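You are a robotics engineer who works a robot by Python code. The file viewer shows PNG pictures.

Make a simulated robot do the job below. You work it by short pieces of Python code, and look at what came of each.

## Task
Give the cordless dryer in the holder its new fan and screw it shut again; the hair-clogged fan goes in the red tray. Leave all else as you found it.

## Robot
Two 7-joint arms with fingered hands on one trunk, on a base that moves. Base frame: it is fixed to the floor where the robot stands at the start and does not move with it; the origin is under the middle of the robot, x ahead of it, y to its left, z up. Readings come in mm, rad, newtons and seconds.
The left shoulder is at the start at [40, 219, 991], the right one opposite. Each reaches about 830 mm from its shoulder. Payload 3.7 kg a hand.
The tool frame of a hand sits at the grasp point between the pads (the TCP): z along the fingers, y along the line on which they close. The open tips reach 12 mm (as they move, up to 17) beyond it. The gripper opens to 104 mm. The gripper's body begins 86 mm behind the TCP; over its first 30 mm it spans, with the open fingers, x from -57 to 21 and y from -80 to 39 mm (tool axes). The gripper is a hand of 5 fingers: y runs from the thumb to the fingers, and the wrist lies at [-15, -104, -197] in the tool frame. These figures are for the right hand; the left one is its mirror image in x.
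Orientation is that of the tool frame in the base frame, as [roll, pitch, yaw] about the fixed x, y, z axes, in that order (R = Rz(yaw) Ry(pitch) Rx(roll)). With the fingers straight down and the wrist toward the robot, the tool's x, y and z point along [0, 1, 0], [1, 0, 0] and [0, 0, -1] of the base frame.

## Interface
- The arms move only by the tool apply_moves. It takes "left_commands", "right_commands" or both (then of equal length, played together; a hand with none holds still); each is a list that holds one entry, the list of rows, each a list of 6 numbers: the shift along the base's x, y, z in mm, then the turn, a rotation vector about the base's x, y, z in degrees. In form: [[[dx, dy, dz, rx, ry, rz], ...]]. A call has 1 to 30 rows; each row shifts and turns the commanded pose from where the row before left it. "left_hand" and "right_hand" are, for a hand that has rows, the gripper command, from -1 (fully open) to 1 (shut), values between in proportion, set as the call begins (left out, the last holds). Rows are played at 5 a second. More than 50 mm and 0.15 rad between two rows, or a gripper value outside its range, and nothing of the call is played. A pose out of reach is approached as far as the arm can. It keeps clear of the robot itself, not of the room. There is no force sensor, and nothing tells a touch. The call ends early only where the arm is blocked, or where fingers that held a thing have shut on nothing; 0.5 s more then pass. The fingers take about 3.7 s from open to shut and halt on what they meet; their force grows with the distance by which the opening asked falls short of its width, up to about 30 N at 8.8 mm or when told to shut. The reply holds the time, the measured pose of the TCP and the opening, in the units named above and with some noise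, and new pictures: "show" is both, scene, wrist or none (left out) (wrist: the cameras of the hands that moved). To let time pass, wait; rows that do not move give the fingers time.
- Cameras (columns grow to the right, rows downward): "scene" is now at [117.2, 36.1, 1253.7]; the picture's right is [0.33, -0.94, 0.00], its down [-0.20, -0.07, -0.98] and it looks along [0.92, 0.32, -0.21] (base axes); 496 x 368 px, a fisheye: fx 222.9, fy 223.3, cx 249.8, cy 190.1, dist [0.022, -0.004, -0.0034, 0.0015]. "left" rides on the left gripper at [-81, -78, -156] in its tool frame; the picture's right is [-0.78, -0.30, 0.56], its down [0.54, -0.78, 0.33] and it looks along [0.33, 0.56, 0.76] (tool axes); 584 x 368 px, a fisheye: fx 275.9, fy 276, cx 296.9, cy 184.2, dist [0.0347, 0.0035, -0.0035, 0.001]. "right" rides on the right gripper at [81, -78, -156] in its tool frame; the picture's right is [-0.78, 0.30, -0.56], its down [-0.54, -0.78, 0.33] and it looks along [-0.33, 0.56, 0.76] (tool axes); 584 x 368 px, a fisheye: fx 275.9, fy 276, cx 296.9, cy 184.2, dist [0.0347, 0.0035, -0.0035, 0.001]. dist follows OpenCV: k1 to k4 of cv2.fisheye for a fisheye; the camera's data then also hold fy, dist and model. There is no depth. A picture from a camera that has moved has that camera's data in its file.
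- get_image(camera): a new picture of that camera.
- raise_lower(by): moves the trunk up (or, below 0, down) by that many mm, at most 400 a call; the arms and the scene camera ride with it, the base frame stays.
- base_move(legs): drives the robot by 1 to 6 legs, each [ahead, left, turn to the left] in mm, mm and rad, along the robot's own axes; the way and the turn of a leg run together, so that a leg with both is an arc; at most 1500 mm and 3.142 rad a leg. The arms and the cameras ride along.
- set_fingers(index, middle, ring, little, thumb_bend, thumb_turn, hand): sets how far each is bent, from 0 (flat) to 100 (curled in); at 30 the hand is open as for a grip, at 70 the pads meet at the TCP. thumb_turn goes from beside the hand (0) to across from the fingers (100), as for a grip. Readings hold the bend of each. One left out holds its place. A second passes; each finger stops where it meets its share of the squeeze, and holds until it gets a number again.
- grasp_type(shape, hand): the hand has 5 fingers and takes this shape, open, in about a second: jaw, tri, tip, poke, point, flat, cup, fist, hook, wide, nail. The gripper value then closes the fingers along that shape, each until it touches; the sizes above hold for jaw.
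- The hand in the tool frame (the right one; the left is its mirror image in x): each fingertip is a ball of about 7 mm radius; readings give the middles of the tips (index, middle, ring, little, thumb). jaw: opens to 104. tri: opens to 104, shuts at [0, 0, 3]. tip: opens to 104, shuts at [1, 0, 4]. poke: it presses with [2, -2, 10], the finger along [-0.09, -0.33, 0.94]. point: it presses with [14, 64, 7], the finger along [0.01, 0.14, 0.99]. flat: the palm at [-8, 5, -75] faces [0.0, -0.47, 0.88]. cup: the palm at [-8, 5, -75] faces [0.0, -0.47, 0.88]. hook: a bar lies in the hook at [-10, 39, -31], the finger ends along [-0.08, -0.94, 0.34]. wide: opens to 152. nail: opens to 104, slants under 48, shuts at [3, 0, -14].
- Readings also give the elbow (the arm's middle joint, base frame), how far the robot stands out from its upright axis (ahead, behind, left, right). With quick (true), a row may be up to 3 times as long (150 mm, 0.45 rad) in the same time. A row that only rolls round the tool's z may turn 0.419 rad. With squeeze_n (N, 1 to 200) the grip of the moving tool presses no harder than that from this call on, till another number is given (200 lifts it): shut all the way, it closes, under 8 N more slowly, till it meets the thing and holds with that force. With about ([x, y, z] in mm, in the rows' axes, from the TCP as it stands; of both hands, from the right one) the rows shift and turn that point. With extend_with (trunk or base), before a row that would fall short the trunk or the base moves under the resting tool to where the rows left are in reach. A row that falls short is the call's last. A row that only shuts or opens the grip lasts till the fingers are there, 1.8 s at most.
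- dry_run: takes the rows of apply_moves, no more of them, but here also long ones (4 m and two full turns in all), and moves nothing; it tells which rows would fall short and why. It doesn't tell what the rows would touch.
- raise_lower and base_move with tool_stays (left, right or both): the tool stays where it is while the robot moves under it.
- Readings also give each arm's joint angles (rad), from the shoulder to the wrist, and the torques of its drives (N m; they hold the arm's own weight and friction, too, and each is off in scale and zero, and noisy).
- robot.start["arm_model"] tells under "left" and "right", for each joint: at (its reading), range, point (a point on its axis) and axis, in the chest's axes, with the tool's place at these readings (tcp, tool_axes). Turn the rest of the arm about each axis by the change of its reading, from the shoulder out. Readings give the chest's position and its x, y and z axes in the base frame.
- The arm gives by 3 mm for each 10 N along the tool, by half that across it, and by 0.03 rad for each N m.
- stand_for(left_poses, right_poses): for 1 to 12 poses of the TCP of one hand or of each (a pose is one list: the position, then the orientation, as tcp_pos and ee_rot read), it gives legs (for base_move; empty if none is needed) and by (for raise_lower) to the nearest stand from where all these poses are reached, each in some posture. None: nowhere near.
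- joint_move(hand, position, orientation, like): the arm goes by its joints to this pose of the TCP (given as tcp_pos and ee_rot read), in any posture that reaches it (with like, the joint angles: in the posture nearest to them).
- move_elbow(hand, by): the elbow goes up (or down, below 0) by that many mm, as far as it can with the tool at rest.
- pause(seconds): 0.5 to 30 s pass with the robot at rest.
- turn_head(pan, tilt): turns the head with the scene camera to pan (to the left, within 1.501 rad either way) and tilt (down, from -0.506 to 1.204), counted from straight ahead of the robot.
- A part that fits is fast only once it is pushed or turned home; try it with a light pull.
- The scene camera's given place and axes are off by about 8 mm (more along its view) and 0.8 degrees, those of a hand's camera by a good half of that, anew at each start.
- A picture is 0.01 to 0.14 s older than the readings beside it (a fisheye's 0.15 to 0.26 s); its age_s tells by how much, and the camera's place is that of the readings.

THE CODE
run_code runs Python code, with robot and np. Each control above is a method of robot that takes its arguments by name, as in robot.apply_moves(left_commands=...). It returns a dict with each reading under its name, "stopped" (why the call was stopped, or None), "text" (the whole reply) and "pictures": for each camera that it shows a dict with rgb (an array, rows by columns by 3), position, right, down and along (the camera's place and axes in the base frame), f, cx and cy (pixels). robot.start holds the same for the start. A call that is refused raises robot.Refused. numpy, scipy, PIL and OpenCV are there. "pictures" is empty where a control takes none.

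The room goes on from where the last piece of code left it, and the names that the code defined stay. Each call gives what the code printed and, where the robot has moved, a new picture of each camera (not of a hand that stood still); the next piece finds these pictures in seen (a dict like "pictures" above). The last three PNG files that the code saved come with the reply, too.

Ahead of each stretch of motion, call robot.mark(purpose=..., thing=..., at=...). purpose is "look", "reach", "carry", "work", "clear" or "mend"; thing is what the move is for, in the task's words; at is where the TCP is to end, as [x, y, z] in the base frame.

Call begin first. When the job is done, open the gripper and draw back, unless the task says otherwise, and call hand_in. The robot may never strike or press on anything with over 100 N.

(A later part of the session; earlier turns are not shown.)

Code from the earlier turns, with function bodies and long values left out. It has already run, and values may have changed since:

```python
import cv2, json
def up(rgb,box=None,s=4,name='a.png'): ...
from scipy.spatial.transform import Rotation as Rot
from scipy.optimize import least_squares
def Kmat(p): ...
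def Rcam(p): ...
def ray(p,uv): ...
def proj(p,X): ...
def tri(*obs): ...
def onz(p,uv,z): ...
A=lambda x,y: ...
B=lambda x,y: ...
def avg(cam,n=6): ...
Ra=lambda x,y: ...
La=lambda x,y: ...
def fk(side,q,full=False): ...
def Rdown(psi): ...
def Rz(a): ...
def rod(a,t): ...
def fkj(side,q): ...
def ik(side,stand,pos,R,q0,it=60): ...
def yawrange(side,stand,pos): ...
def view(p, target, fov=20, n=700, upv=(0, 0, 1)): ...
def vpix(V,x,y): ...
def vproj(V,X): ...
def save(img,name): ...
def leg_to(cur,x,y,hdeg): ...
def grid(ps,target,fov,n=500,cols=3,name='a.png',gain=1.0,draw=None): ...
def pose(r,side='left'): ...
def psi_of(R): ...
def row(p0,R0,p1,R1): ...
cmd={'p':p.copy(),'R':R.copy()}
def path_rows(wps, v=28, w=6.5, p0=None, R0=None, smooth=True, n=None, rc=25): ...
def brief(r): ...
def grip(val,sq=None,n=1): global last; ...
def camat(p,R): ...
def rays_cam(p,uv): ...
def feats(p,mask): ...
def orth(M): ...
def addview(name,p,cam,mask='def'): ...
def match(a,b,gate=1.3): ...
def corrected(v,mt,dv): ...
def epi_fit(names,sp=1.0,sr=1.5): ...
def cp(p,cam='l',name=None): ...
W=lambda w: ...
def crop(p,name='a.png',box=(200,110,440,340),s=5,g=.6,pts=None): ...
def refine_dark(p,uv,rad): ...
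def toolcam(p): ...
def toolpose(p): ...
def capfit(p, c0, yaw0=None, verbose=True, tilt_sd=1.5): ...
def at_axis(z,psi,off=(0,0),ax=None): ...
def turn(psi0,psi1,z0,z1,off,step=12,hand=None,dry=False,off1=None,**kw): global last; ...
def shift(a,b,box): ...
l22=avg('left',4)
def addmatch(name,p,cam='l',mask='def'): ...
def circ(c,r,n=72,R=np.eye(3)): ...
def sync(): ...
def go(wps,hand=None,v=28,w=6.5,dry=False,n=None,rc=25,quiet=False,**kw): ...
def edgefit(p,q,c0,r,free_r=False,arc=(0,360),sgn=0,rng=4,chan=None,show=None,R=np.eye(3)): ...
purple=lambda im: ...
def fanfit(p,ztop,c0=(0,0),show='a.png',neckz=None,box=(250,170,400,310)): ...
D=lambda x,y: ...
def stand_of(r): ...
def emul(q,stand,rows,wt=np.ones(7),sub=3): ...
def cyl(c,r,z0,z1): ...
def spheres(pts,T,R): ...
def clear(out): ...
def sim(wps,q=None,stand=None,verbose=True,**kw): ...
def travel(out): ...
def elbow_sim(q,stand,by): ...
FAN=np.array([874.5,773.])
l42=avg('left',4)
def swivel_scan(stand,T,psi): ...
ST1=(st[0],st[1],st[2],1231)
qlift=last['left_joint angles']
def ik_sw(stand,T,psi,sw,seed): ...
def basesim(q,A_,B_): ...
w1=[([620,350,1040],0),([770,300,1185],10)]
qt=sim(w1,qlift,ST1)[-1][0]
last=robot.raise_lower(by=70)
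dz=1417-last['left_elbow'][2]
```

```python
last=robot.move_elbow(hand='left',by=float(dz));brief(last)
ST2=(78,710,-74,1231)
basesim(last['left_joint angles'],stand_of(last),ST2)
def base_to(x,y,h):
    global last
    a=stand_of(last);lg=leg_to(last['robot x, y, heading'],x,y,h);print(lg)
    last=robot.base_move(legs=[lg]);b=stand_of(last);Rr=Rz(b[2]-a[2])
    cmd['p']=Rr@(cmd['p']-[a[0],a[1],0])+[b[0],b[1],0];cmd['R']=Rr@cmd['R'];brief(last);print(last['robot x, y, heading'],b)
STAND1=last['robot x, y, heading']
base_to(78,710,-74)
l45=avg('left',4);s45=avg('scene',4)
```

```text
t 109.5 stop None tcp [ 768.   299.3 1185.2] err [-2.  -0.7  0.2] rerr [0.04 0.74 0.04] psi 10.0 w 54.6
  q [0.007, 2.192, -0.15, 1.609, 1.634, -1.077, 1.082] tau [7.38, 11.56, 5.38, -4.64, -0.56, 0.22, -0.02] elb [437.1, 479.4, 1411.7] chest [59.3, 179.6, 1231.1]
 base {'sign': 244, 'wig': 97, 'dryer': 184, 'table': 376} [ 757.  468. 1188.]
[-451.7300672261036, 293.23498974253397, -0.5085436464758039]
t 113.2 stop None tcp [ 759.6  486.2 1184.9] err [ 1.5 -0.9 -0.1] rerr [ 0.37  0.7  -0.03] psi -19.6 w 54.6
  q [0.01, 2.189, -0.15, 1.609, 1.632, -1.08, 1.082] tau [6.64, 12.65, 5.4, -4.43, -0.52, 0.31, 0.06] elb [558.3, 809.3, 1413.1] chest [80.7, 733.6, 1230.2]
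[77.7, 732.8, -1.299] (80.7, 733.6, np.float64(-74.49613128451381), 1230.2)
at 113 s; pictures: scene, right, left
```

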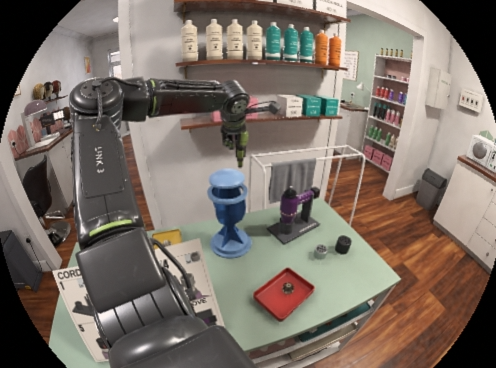

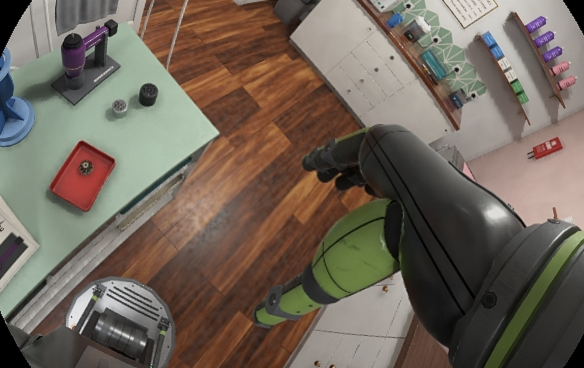

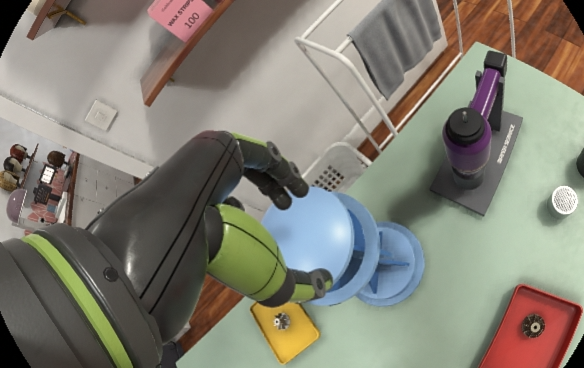

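```python
print(onz(cp(l45),(279.5,320),826),tri((cp(l45),(279.5,320)),(cp(l22),D(1090,125))),onz(cp(l45),(484,214),810))
print(robot.dry_run(left_commands=[[[0]*6]])['text']);print((cmd['p']+np.array(last['left_fingertips'])@cmd['R'].T).round(1))
wps=[([820,660,1180],4),([*FAN,1060],10),([*FAN,816],10)]
o=sim(wps);go(wps,dry=True)
for a in o[::3]:print('     ',a[0].round(2),a[1][3].round(),a[2].round())
def now():
    q=np.array(last['left_joint angles']);s_=stand_of(last);T,Rt,pts,_=fkj('left',q);Rb=Rz(s_[2]);o_=np.array([s_[0],s_[1],s_[3]]);print('clear now',clear([(q,pts@Rb.T+o_,Rb@T+o_,Rb@Rt,0)]))
go([([820,660,1180],4),([858,740,1110],10)],v=30);now()
l46=avg('left',4)
o=sim([([*FAN,1040],10),([*FAN,816],10)])
for a in o[::2]:print('     ',a[0].round(2),a[1][3].round(),a[2].round())
```

```text
[871.2 771.4 826. ] (array([873.4, 773.3, 824.9]), [1.7, 1.7]) [713.4 321.6 810. ]
every row is in reach
left fingertips at the last pose, as now bent (base frame): [[788.0, 466.0, 1180.0], [794.0, 483.0, 1180.0], [762.0, 511.0, 1240.0], [765.0, 522.0, 1247.0], [726.0, 497.0, 1182.0]]
[[ 787.2  467.3 1180.9]
 [ 792.9  483.9 1181.1]
 [ 759.8  512.6 1240.1]
 [ 762.4  523.9 1246.9]
 [ 725.6  498.4 1182.5]]
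 q [ 0.58  1.68 -1.67  1.26  0.9  -0.41  1.9 ] elb [ 604.  848. 1243.] err 0.0 {'sign': 62, 'wig': 53, 'dryer': 264, 'table': 36}
23 every row is in reach
left fingertips at the last pose, as now bent (base frame): [[911.0, 768.0, 811.0], [908.0, 786.0, 811.0], [865.0, 795.0, 871.0], [863.0, 806.0, 878.0], [842.0, 765.0, 813.0]]
      [ 0.05  2.19 -0.19  1.62  1.62 -1.09  1.09] [ 556.  813. 1412.] [ 762.  498. 1187.]
      [ 0.29  2.21 -0.46  1.66  1.59 -1.11  1.15] [ 543.  856. 1410.] [ 790.  575. 1183.]
      [ 0.44  2.26 -0.7   1.64  1.58 -1.1   1.18] [ 527.  886. 1412.] [ 817.  652. 1178.]
      [ 0.54  2.24 -0.95  1.63  1.52 -0.96  1.19] [ 528.  904. 1396.] [ 844.  709. 1128.]
      [ 0.6   2.19 -1.19  1.55  1.47 -0.8   1.2 ] [ 536.  911. 1375.] [ 869.  762. 1071.]
      [ 0.6   2.08 -1.35  1.52  1.33 -0.65  1.37] [ 558.  900. 1347.] [874. 773. 993.]
      [ 0.59  1.92 -1.5   1.45  1.12 -0.53  1.61] [ 583.  881. 1306.] [874. 773. 911.]
      [ 0.59  1.72 -1.65  1.29  0.92 -0.43  1.86] [ 602.  853. 1252.] [874. 773. 828.]
t 116.5 stop None tcp [ 858.7  738.9 1109.7] err [ 0.7 -1.1 -0.3] rerr [ 0.18  0.94 -0.13] psi 9.9 w 54.6
  q [0.565, 2.227, -1.037, 1.571, 1.527, -0.932, 1.182] tau [-0.05, 12.28, 5.36, -4.15, -0.59, 0.17, 0.0] elb [526.8, 909.2, 1389.3] chest [81.5, 735.0, 1231.7]
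   ["left joints allow a turn about the tool's z of: [1.92, -1.745]"]
clear now {'sign': 221, 'wig': 150, 'dryer': 403, 'table': 333}
 q [ 0.58  1.68 -1.67  1.26  0.89 -0.42  1.91] elb [ 606.  848. 1244.] err 0.0 {'sign': 62, 'wig': 53, 'dryer': 333, 'table': 36}
      [ 0.57  2.22 -1.07  1.57  1.51 -0.9   1.19] [ 532.  909. 1387.] [ 860.  745. 1103.]
      [ 0.6   2.17 -1.22  1.55  1.45 -0.78  1.24] [ 541.  910. 1372.] [ 871.  765. 1057.]
      [ 0.6   2.1  -1.33  1.53  1.35 -0.67  1.34] [ 555.  904. 1354.] [ 874.  773. 1008.]
      [ 0.59  2.01 -1.42  1.5   1.22 -0.59  1.49] [ 571.  893. 1331.] [874. 773. 956.]
      [ 0.59  1.9  -1.51  1.44  1.09 -0.53  1.64] [ 586.  880. 1303.] [874. 773. 905.]
      [ 0.59  1.78 -1.6   1.35  0.97 -0.46  1.79] [ 598.  863. 1270.] [874. 773. 853.]
      [ 0.58  1.68 -1.67  1.26  0.89 -0.42  1.91] [ 606.  848. 1244.] [874. 773. 816.]
at 117 s; pictures: scene, left
```

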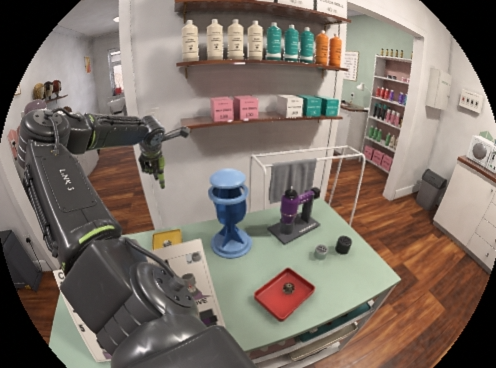

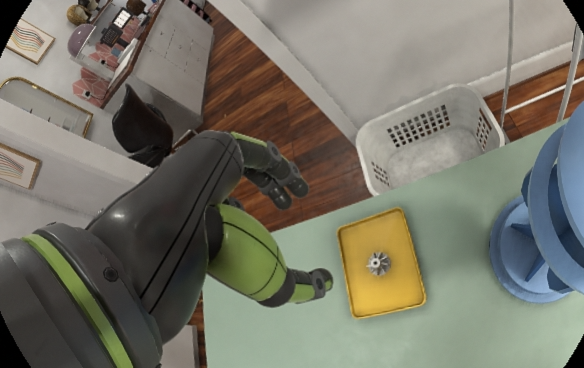

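```python
print(onz(cp(l46),(375.3,263.3),826))
go([([873.5,773.5,1040],10),([873.5,773.5,925],10)],v=24);now()
l47=avg('left',6);r47=last
o=sim([([*FAN,816],10)])
px=grid([cp(l47)],[874,773,812],14,n=1000,name='b.png',gain=1.3)
```

```text
[870.8 775.6 826. ]
t 119.0 stop None tcp [874.8 772.6 923.9] err [ 1.3 -0.9 -1.1] rerr [ 0.18  0.94 -0.13] psi 9.9 w 54.6
  q [0.588, 1.95, -1.464, 1.466, 1.18, -0.562, 1.538] tau [0.76, 13.58, 4.04, -3.28, -0.44, -0.06, 0.06] elb [578.9, 883.7, 1314.8] chest [81.7, 734.9, 1231.7]
   ["left joints allow a turn about the tool's z of: [0.349, -1.571]"]
clear now {'sign': 116, 'wig': 66, 'dryer': 349, 'table': 148}
 q [ 0.58  1.68 -1.67  1.26  0.89 -0.42  1.91] elb [ 606.  848. 1244.] err 0.0 {'sign': 62, 'wig': 53, 'dryer': 333, 'table': 36}
at 119 s; pictures: scene, left, b.png
```

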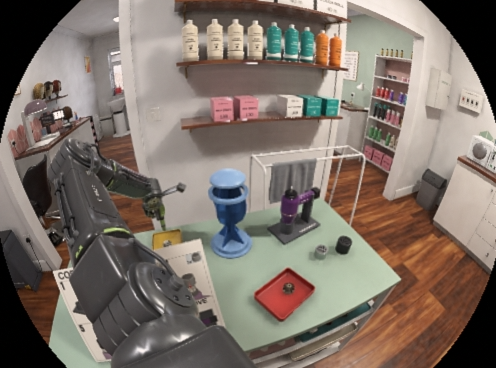

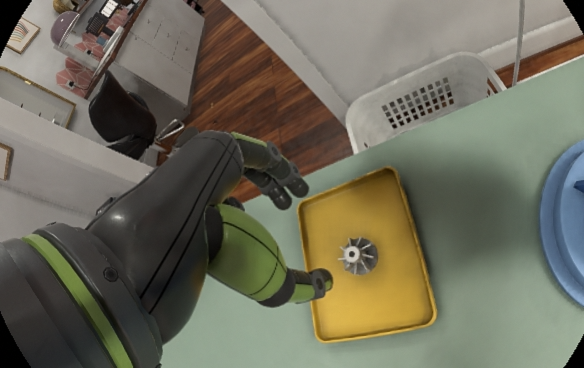

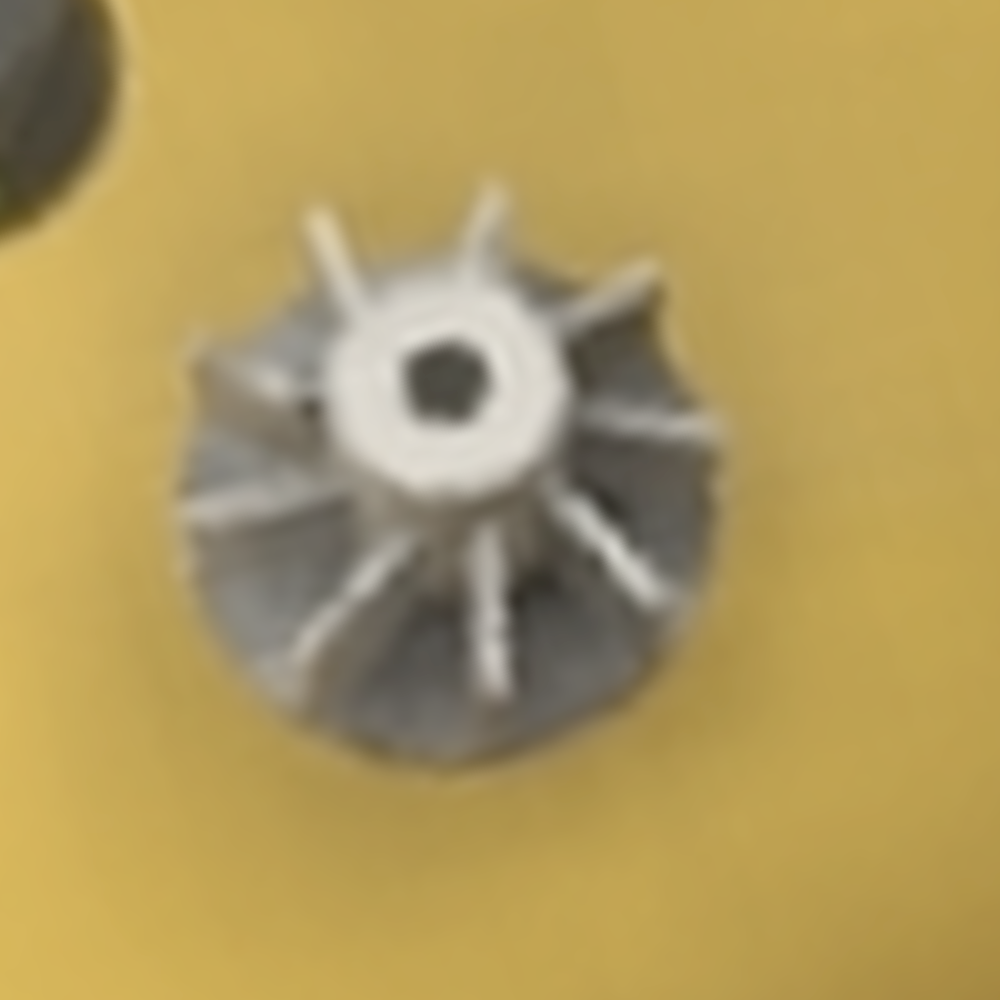

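```python
q=cp(l47);h47=(q,px(448,381)[1])
print(tri(h47,(cp(l45),(279.5,320)),(cp(l22),D(1090,125)),(cp(l46),(375.3,263.3))))
hub=onz(*h47,826);print(hub)
for u in [(316,205),(498,185),(660,265),(722,432),(662,605),(497,697),(297,665),(185,518),(200,345)]:
    X=onz(q,px(*u)[1],818.5)-hub;a=np.degrees(np.arctan2(X[1],X[0]));print(np.hypot(X[0],X[1]).round(1),a.round(),(a%40).round(1))
```

```text
(array([873.2, 776.9, 822.4]), [1.9, 2.7, 2.0, 1.8])
[872.8 777.6 826. ]
19.9 86.0 5.7
19.2 46.0 6.1
19.6 6.0 5.9
19.3 -36.0 4.5
20.2 -77.0 3.5
20.8 -114.0 5.5
21.0 -154.0 6.3
19.9 168.0 7.5
18.9 127.0 7.5
at 119 s; pictures: none, as the robot has not moved
```

```python
Rg=Rot.from_rotvec([-.25,-.6,0],degrees=True).as_matrix()@Rdown(8)
go([([872.4,777.8,846],Rg)],v=20);now()
l48=avg('left',6);r48=last
q=toolcam(l48);f=edgefit(l48,q,[0,0,20],8,True,sgn=-1,rng=4,arc=(0,360));print(f)
yel=lambda im:im[...,0]-im[...,2]
f2=edgefit(l48,q,np.r_[f[0][:2],43.2],19.6,False,sgn=1,rng=3,arc=(150,300),chan=yel);print(f2)
crop(l48,'a.png',box=(250,170,400,310),s=8,g=.9,pts=[proj(q,circ(a[0],a[1])) for a in (f,f2)])
u48=proj(q,f[0]);print(tri(h47,(cp(l48),u48),(cp(l46),(375.3,263.3))),tri(h47,(cp(l48),u48),(cp(l45),(279.5,320)),(cp(l22),D(1090,125))),toolpose(l48)[0])
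```

```text
t 120.6 stop None tcp [874.1 775.7 845.7] err [ 1.7 -2.1 -0.3] rerr [0.03 0.95 0.26] psi 8.3 w 54.6
  q [0.588, 1.777, -1.63, 1.344, 0.942, -0.417, 1.806] tau [2.15, 13.94, 3.18, -3.16, -0.26, -0.25, 0.01] elb [600.1, 865.9, 1267.0] chest [81.8, 734.8, 1231.7]
   ["left joints allow a turn about the tool's z of: [1.396, -1.571]"]
clear now {'sign': 78, 'wig': 60, 'dryer': 340, 'table': 70}
(array([ 0.7 , -1.72, 20.  ]), 9.1, 0.4)
(array([ 0.01, -1.39, 43.2 ]), 19.6, 0.22)
(array([870.7, 774.5, 831.2]), [1.4, 0.7, 0.9]) (array([874. , 777.8, 821.7]), [1.4, 0.6, 3.1, 1.5]) [873.98987437 775.6329844  846.69590755]
at 121 s; pictures: scene, left, a.png
```

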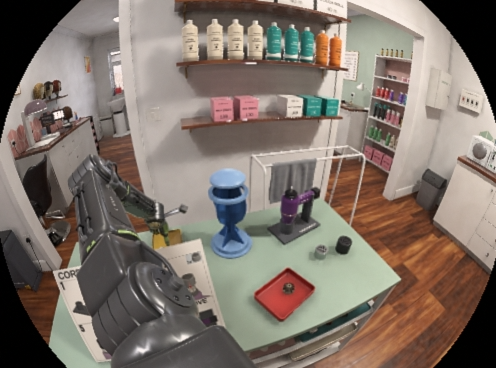

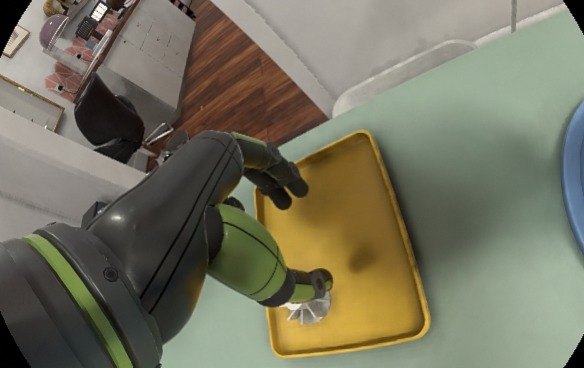

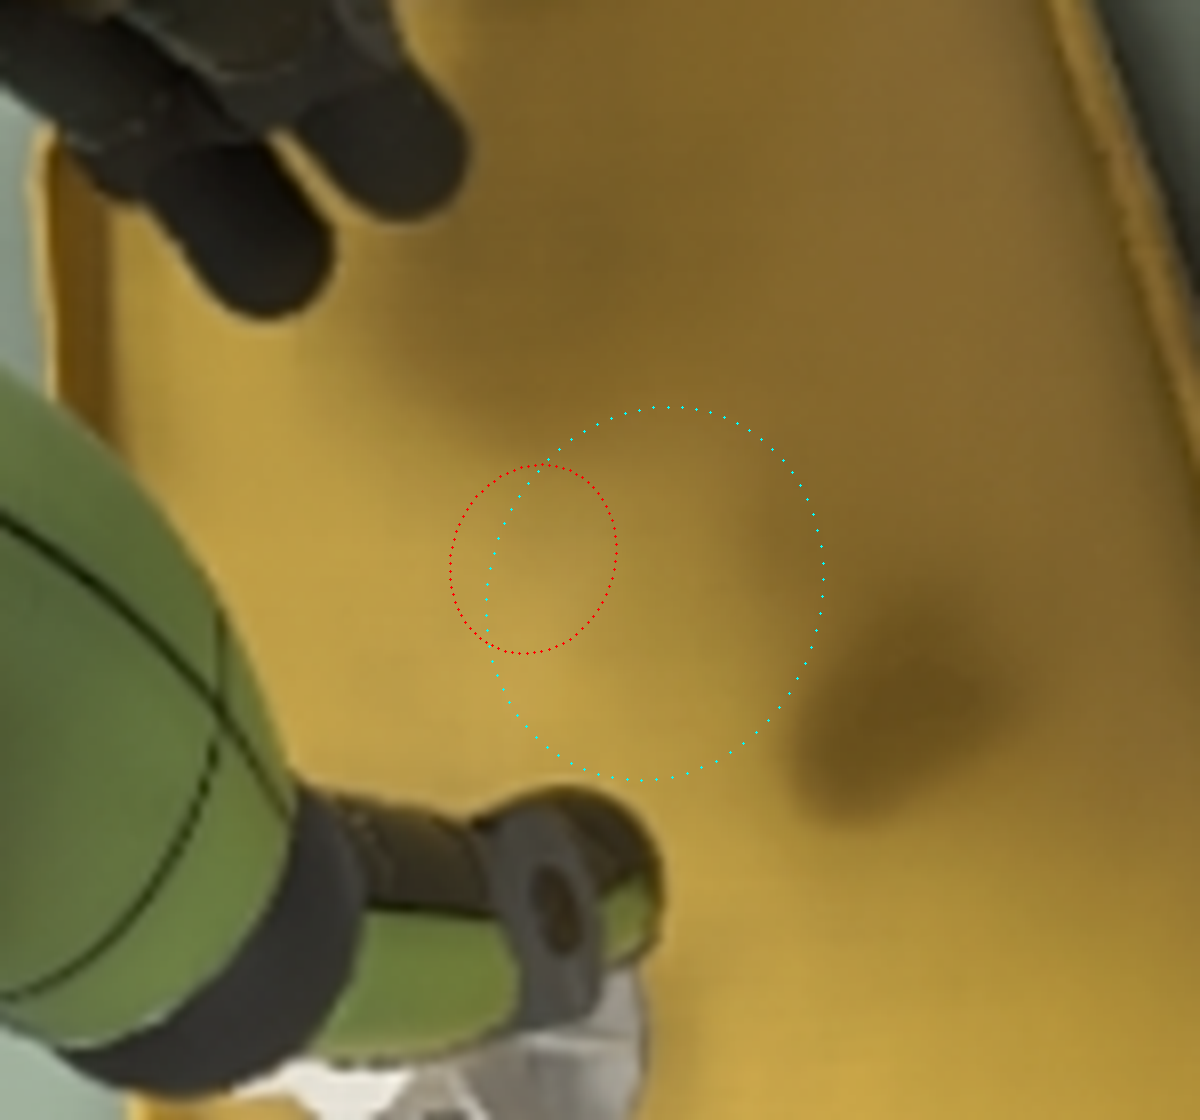

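```python
l49=avg('left',8);s49=avg('scene',6)
print(shift(l48,l49,(285,300,335,328)))
cc=crop(l49,'a.png',box=(240,230,380,368),s=8,g=.9)
for nm,pp,uvs in(('47',l47,[(394,169),(435,321),(318,340),(299,204)]),('48',l48,[(369,131),(429,335),(276,355)])):
    print(nm,[onz(cp(pp),u,812) for u in uvs])
print(tri((cp(l47),(394,169)),(cp(l48),(369,131)),(cp(l22),D(1312,130))),tri((cp(l47),(435,321)),(cp(l48),(429,335)),(cp(l45),(319,336))))
print(onz(cp(l49),(309,303),806))
px=grid([s49],[850,770,860],25,n=900,name='b.png',gain=1.3)
```

```text
(array([0.01, 0.02]), 0.999)
47 [array([947.1, 710.8, 812. ]), array([787.6, 717.8, 812. ]), array([793.5, 842.1, 812. ]), array([955.9, 834.2, 812. ])]
48 [array([949. , 710.6, 812. ]), array([783.9, 718.4, 812. ]), array([791.1, 843.3, 812. ])]
(array([953.3, 711.8, 806.6]), [3.2, 0.6, 3.5]) (array([785.9, 717.6, 817.5]), [2.2, 1.3, 1.1])
[829.5 805.1 806. ]
at 121 s; pictures: a.png, b.png
```

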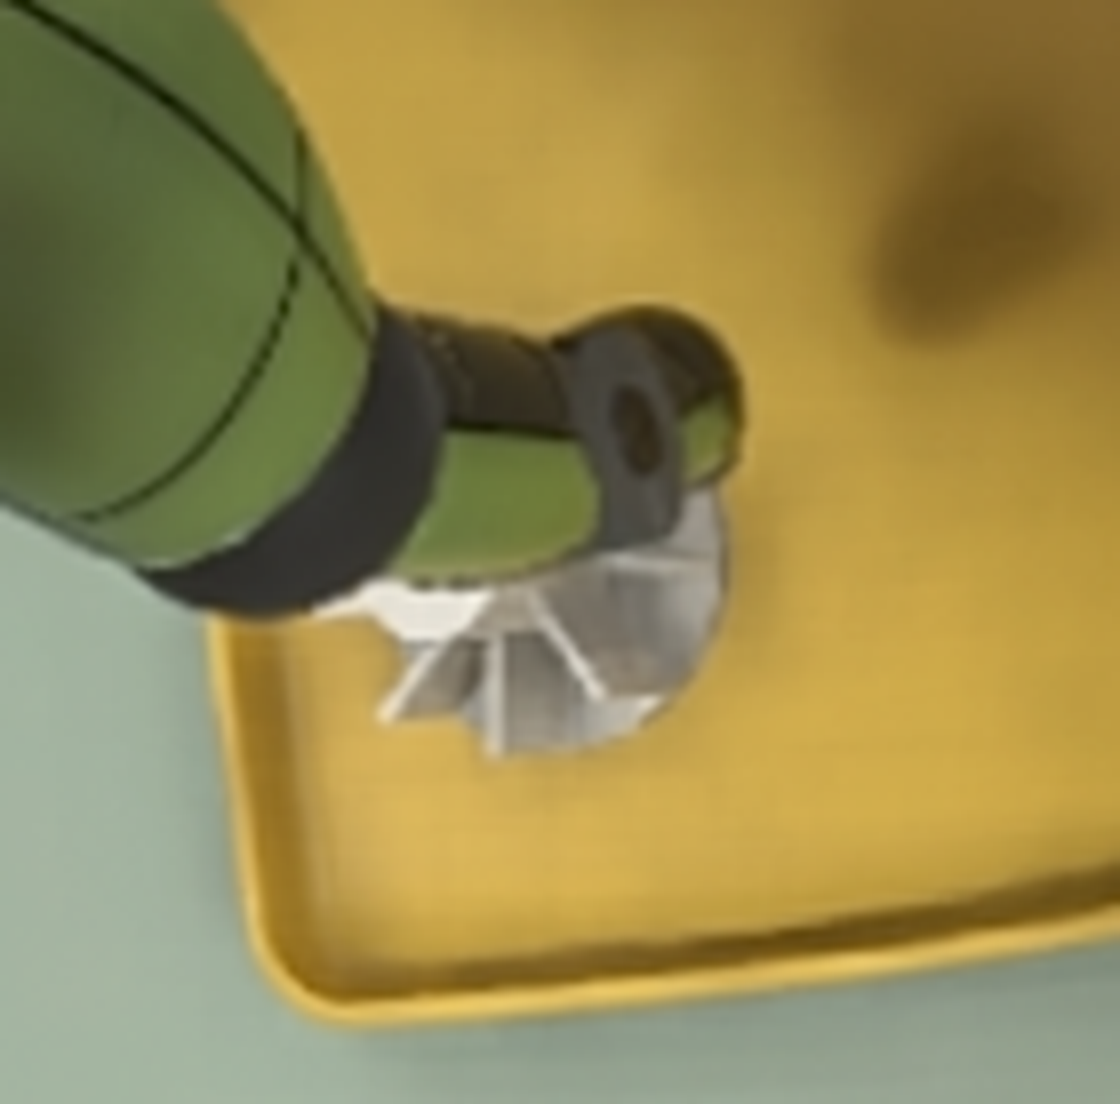

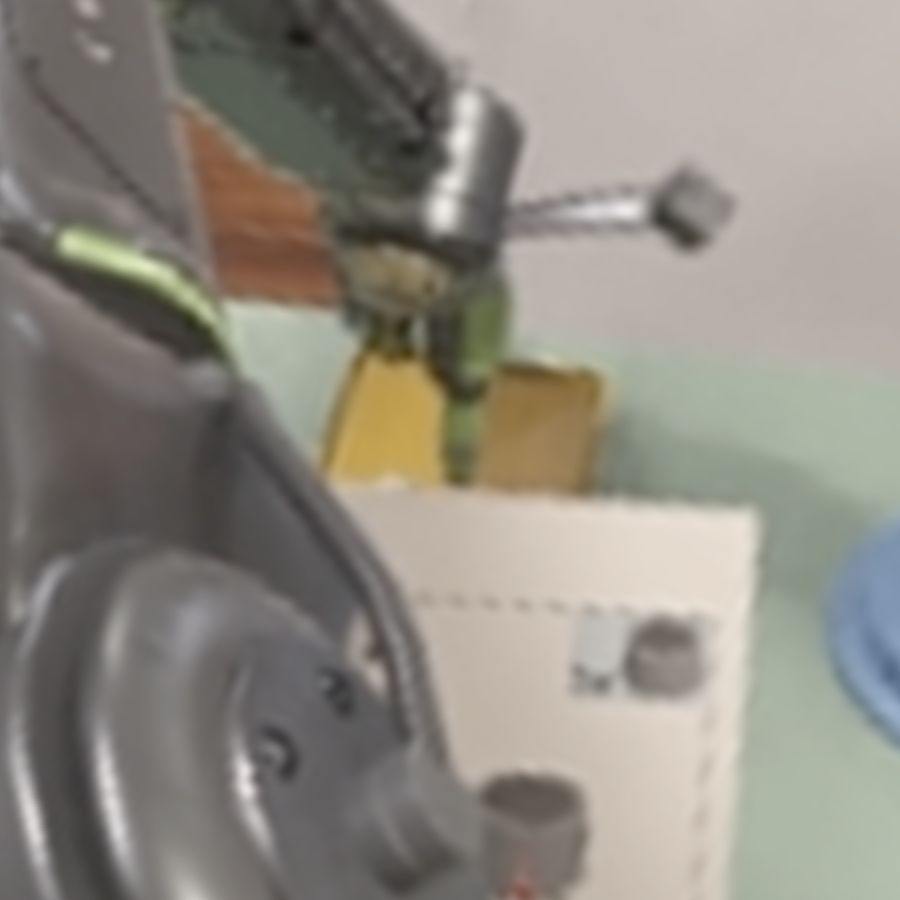

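```python
def topview(p,c,z,half=60,s=8):
    a=np.arange(-half*s,half*s)/s;X,Y=np.meshgrid(c[1]-a,c[0]-a);P_=np.stack([Y,X,np.full_like(X,z)],-1);m=proj(p,P_).astype(np.float32)
    im=cv2.remap(p['rgb'],m[...,0],m[...,1],cv2.INTER_LANCZOS4).copy()
    for k in range(-half,half+1,10):
        i=int((k+half)*s);cv2.line(im,(i,0),(i,8),(0,0,255));cv2.line(im,(0,i),(8,i),(0,0,255))
        cv2.putText(im,str(int(c[1]-k)),(i-12,20),0,.35,(0,0,255));cv2.putText(im,str(int(c[0]-k)),(10,i+4),0,.35,(0,0,255))
    return im
q=cp(l49)
tips=np.array([onz(q,cc(*u),818.5) for u in [(383,720),(494,755),(603,697),(314,611),(612,563)]]);print(tips)
f=least_squares(lambda z:np.hypot(*(tips[:,:2]-z).T)-19.4,[829,805]).x;print(f,(np.degrees(np.arctan2(tips[:,1]-f[1],tips[:,0]-f[0]))%40).round())
print(edgefit(l49,q,np.r_[f,803],19.6,False,sgn=1,rng=3,arc=(170,255),chan=yel))
save(np.hstack([topview(cp(l49),(830,800),812,60,6),topview(cp(l47),(830,800),812,60,6)]),'a.png')
px=grid([cp(l42),cp(l22)],[900,740,806],16,n=750,name='b.png',gain=1.3,draw=[np.array([[x,714-(x-870)*.045,z] for x in range(790,955,4) for z in(800,812)])])
```

```text
[[819.1 820.3 818.5]
 [813.4 808.2 818.5]
 [816.7 795.  818.5]
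 [831.6 826.5 818.5]
 [829.  791.1 818.5]]
[832.92179115 807.88659379] [18. 19. 18. 14. 17.]
(array([832.5 , 805.93, 803.  ]), 19.6, 0.16)
at 121 s; pictures: a.png, b.png
```

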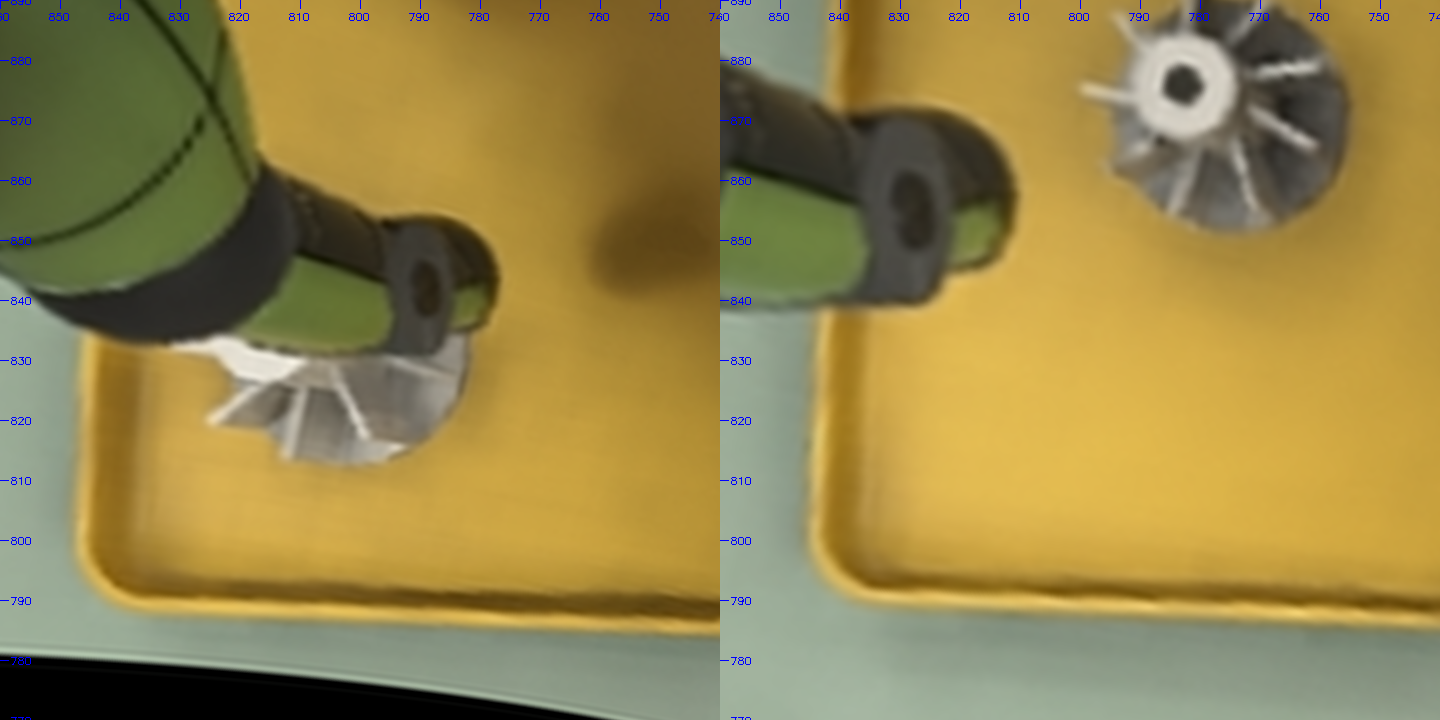

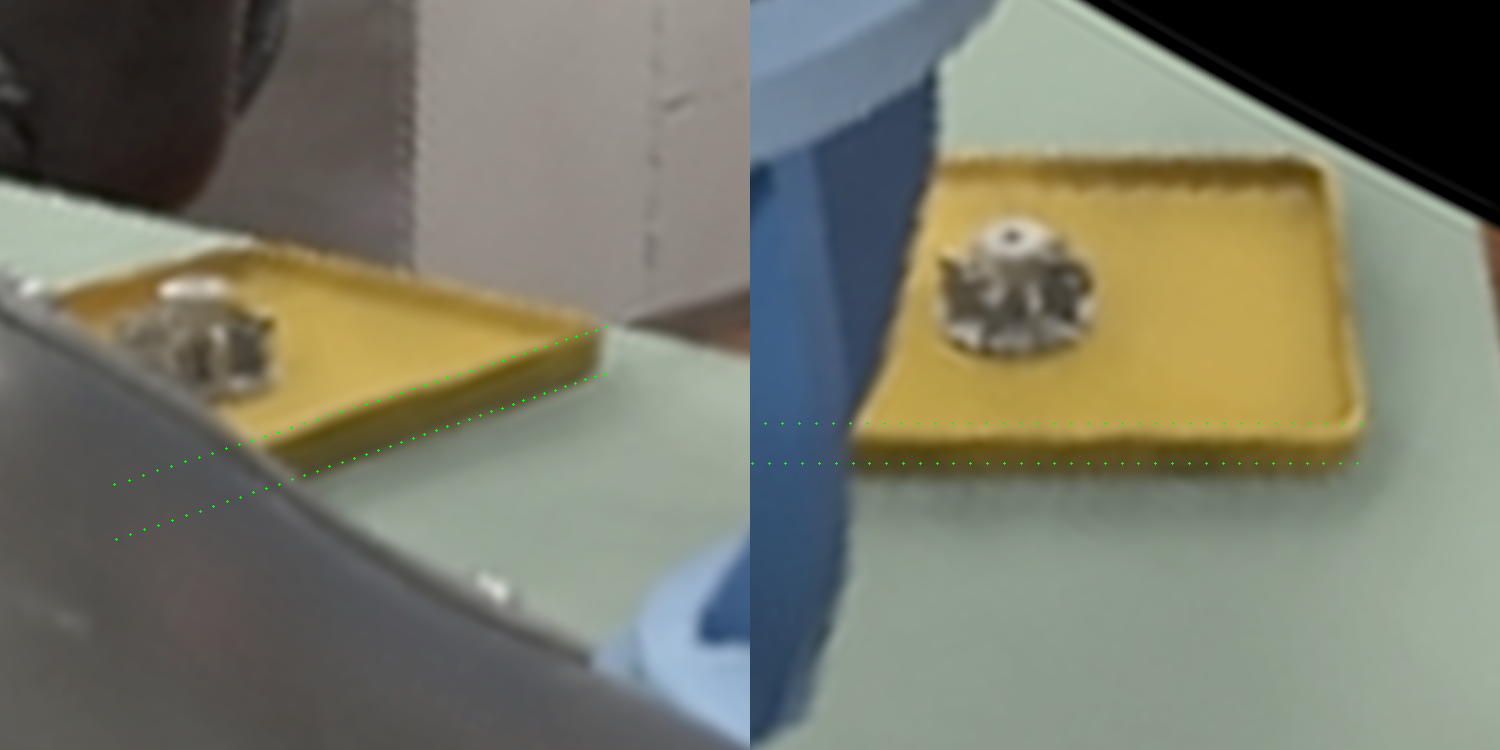

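```python
robot.mark(purpose="mend",thing="the new fan, which has shifted in its tray",at=[832,808,816])
Rg=Rot.from_rotvec([-.25,-.6,0],degrees=True).as_matrix()@Rdown(19)
wps=[([852,793,854],Rot.from_rotvec([-.25,-.6,0],degrees=True).as_matrix()@Rdown(13.5)),([831.8,808.2,846],Rg)]
sim(wps+[([831.8,808.2,816],Rg)])
go(wps,hand=W(50),v=14,w=3,rc=8);now()
l50=avg('left',6);r50=last
q=toolcam(l50);f=edgefit(l50,q,[0,0,20],8,True,sgn=-1,rng=4,arc=(0,360),chan=lambda im:im[...,2].copy());print(f)
f2=edgefit(l50,q,np.r_[f[0][:2],43.2],19.6,False,sgn=1,rng=3,arc=(150,300),chan=yel);print(f2)
cc=crop(l50,'a.png',box=(250,170,400,310),s=8,g=.9,pts=[proj(q,circ(a[0],a[1])) for a in (f,f2)])
```

```text
q [ 0.64  1.77 -1.79  1.47  0.69 -0.54  2.27] elb [ 598.  866. 1265.] err 0.0 {'sign': 44, 'wig': 63, 'dryer': 344, 'table': 36}
t 122.0 stop None tcp [833.5 808.3 844.5] err [ 1.7  0.1 -1.5] rerr [-0.03  0.72  0.03] psi 19.0 w 49.5
  q [0.621, 1.852, -1.71, 1.532, 0.801, -0.559, 2.133] tau [0.41, 12.27, 3.02, -3.08, -0.33, -0.44, -0.01] elb [587.5, 876.2, 1284.7] chest [81.6, 735.0, 1231.7]
   ["left joints allow a turn about the tool's z of: [1.745, -1.745]"]
clear now {'sign': 58, 'wig': 81, 'dryer': 359, 'table': 68}
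(array([-0.04, -0.04, 20.  ]), 6.77, 0.22)
(array([ 1.86, -0.82, 43.2 ]), 19.6, 0.41)
at 122 s; pictures: scene, left, a.png
```

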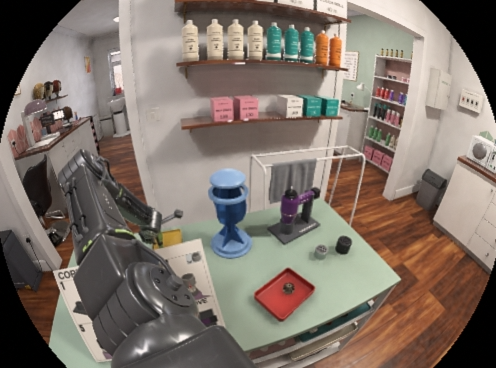

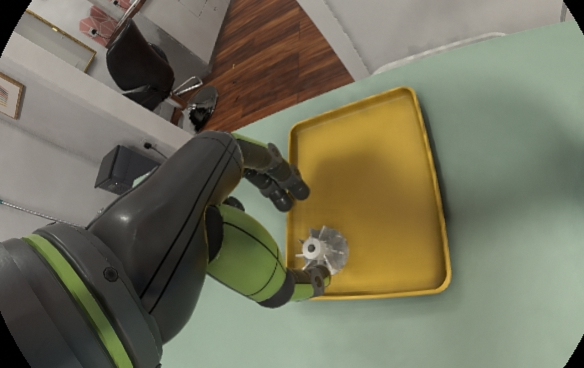

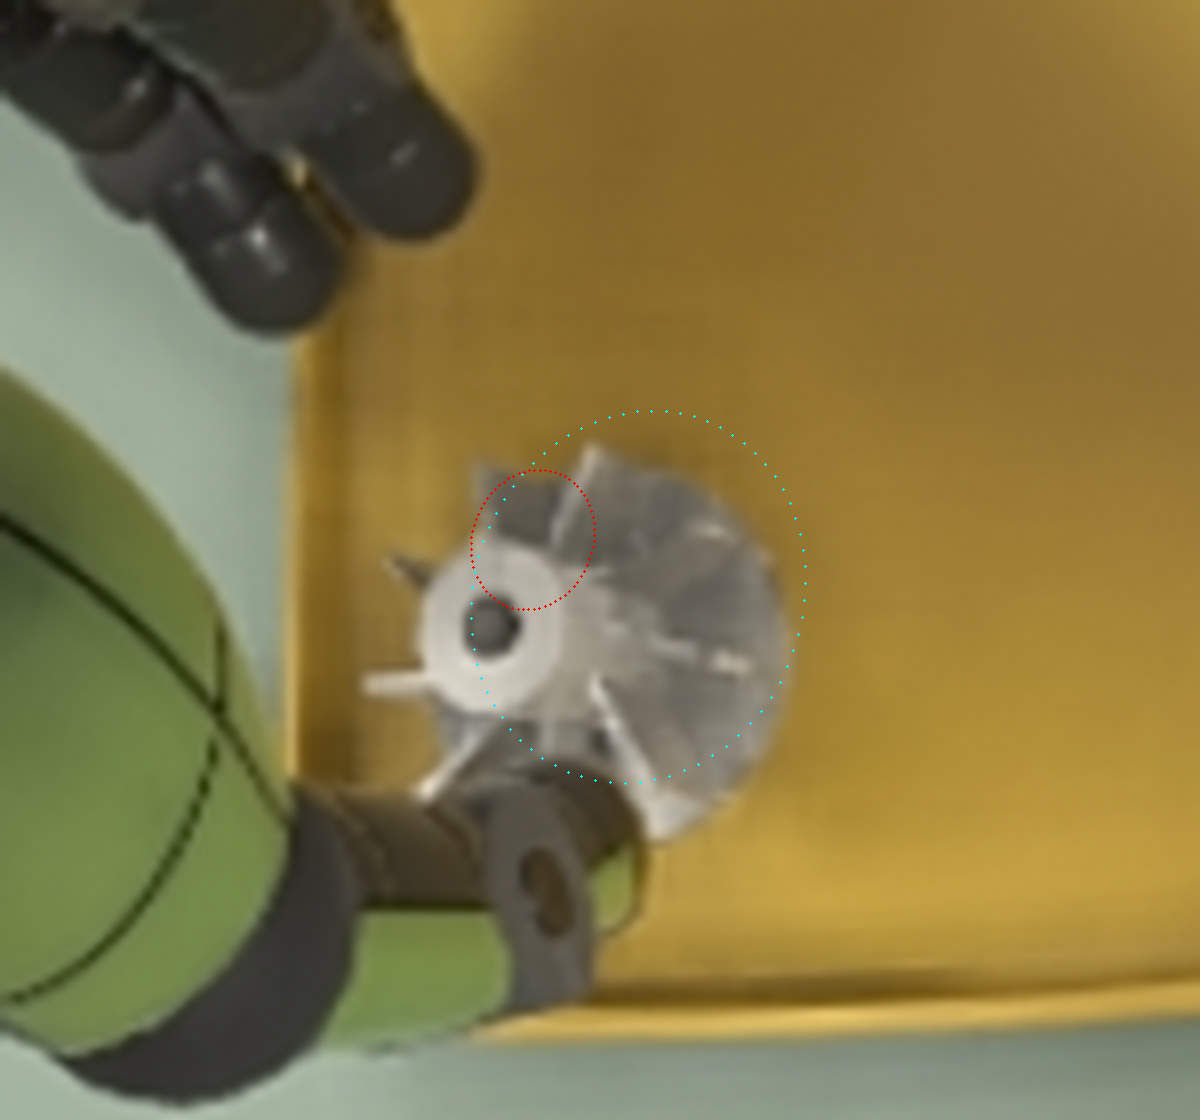

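```python
last=robot.pause(seconds=0.5);brief(last)
l51=avg('left',8);r51=last;print(shift(l50,l51,(296,224,350,262)),shift(l50,l51,(395,80,425,110)))
q=toolcam(l51);h=onz(q,cc(491,627),19);print(h)
blue=lambda im:im[...,2].copy()
f=edgefit(l51,q,h,8,True,sgn=-1,rng=2,arc=(-30,180),chan=blue);print(f)
f1=edgefit(l51,q,h,3,True,sgn=1,rng=1.5,arc=(0,360),chan=blue);print(f1)
f2=edgefit(l51,q,np.r_[f[0][:2],42.2],19.6,True,sgn=1,rng=3,arc=(185,330),chan=yel);print(f2)
tips=np.array([onz(q,cc(*u),26.5) for u in [(362,683),(388,563),(480,462),(595,445),(422,797),(645,788),(700,655)]])
f3=least_squares(lambda z:np.hypot(*(tips[:,:2]-z[:2]).T)-z[2],[5,-5,19]).x;print(f3,(np.degrees(np.arctan2(tips[:,0]-f3[0],tips[:,1]-f3[1]))%40).round())
T,R=toolpose(l51);print(T,T+R@f1[0])
save(np.hstack([topview(cp(l49),(830,800),812,60,6),topview(cp(l51),(830,800),812,60,6)]),'a.png')
```

```text
t 122.5 stop None tcp [833.6 807.8 844.2] err [ 1.8 -0.4 -1.8] rerr [-0.03  0.72  0.03] psi 19.0 w 49.5
  q [0.621, 1.852, -1.709, 1.532, 0.801, -0.559, 2.133] tau [0.31, 12.37, 2.81, -3.22, -0.29, -0.34, 0.0] elb [589.3, 877.3, 1284.3] chest [81.6, 735.0, 1231.7]
(array([-0.94, -0.88]), 0.936) (array([-0.81, -0.8 ]), 0.986)
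[ 6.6 -6.3 19. ]
(array([ 7.  , -5.22, 19.  ]), 8.16, 0.1)
(array([ 7.07, -5.19, 19.  ]), 3.27, 0.1)
(array([ 6.91, -5.23, 42.2 ]), 20.35, 0.12)
[ 6.86835595 -6.1266324  19.40347302] [37. 39. 35. 36. 39. 37. 38.]
[832.19303796 805.78558189 844.14760934] [824.92397112 810.61890966 825.12865537]
at 122 s; pictures: scene, a.png
```

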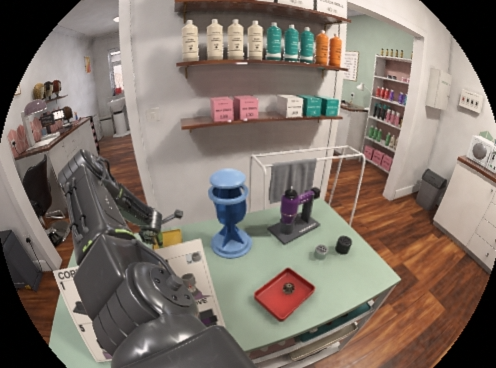

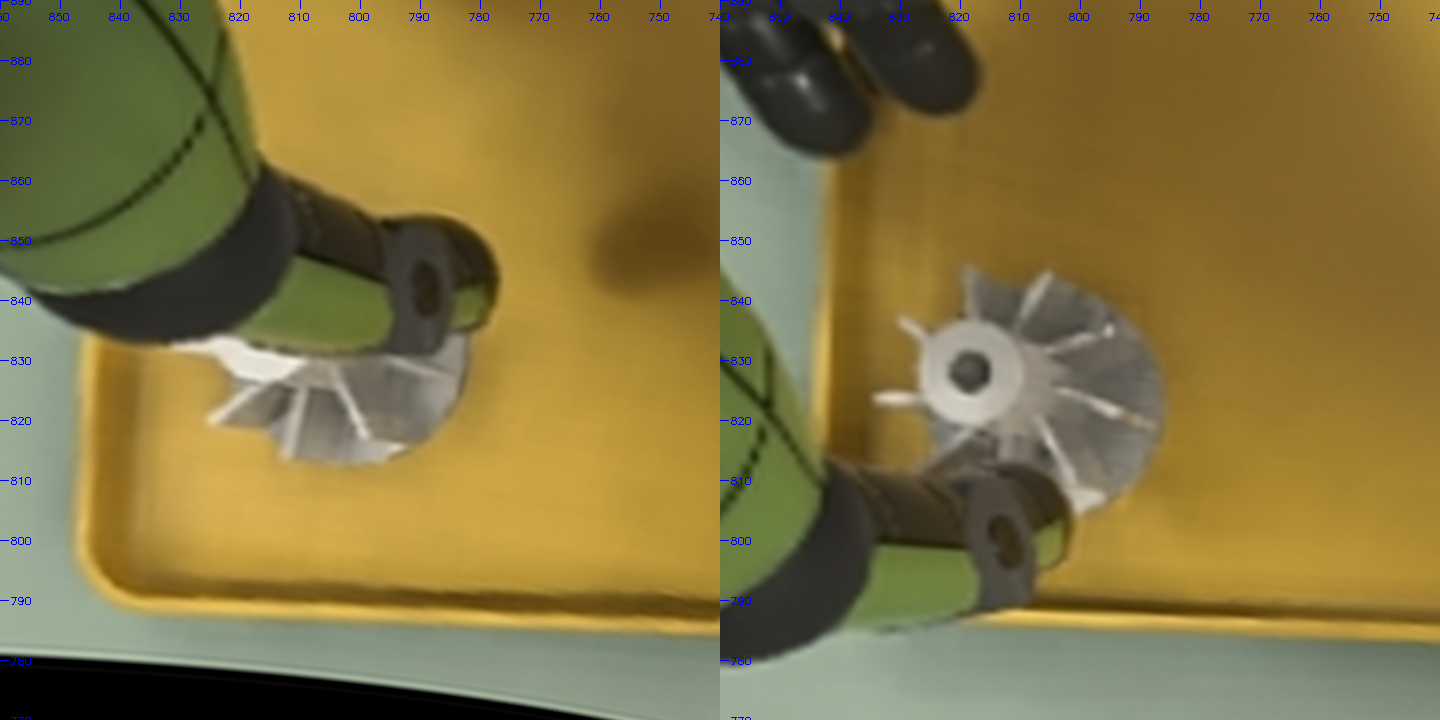

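```python
robot.mark(purpose="reach",thing="the new fan",at=[825,813,817])
pg=np.array([831.8-6.7,808.2+5.1])
go([([*pg,838],Rg),([*pg,818],Rg)],hand=W(42),v=5,rc=3);now()
l52=avg('left',8);r52=last;print(last['left_fingertips'])
def newfan(p,ztop,c0=(0,0),show='a.png',neckz=None,box=(250,170,400,310)):
    q=toolcam(p);u=refine_dark(p,proj(q,np.r_[c0,ztop]),7.5);h=onz(q,u,ztop)
    f=edgefit(p,q,h,3.25,False,sgn=1,rng=1.5);f1=edgefit(p,q,h,8.1,True,sgn=-1,rng=2,arc=(-45,135));fs=[f,f1]
    if neckz is not None:
        fs.append(edgefit(p,q,np.r_[f[0][:2]+[-1.2,-1],ztop+23.2],19.6,False,sgn=-1,rng=3,arc=(150,260)))
        fs.append(edgefit(p,q,np.r_[f[0][:2],neckz],25.3,False,sgn=1,rng=4,arc=(140,280),chan=purple))
    print(fs)
    if show: crop(p,show,box=box,s=8,g=.8,pts=[proj(q,circ(a[0],a[1])) for a in fs])
    return fs
newfan(l52,-9.5);
```

```text
t 124.3 stop None tcp [826.2 810.2 818.5] err [ 1.1 -3.1  0.5] rerr [-0.03  0.72  0.03] psi 19.0 w 42.3
  q [0.632, 1.796, -1.785, 1.506, 0.7, -0.536, 2.264] tau [0.96, 12.35, 2.28, -2.89, -0.38, -0.52, 0.04] elb [594.5, 871.0, 1271.0] chest [81.7, 734.9, 1231.7]
   ["left joints allow a turn about the tool's z of: [1.92, -1.745]"]
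clear now {'sign': 45, 'wig': 87, 'dryer': 363, 'table': 42}
[[-8.9, 27.6, 3.9], [8.6, 28.9, 3.7], [24.6, -6.9, -55.1], [36.1, -8.3, -62.0], [-0.3, -28.8, 3.4]]
[(array([-2.67, -1.62, -9.5 ]), 3.25, 0.07), (array([-2.47, -1.44, -9.5 ]), 7.89, 0.11)]
at 124 s; pictures: scene, left, a.png
```

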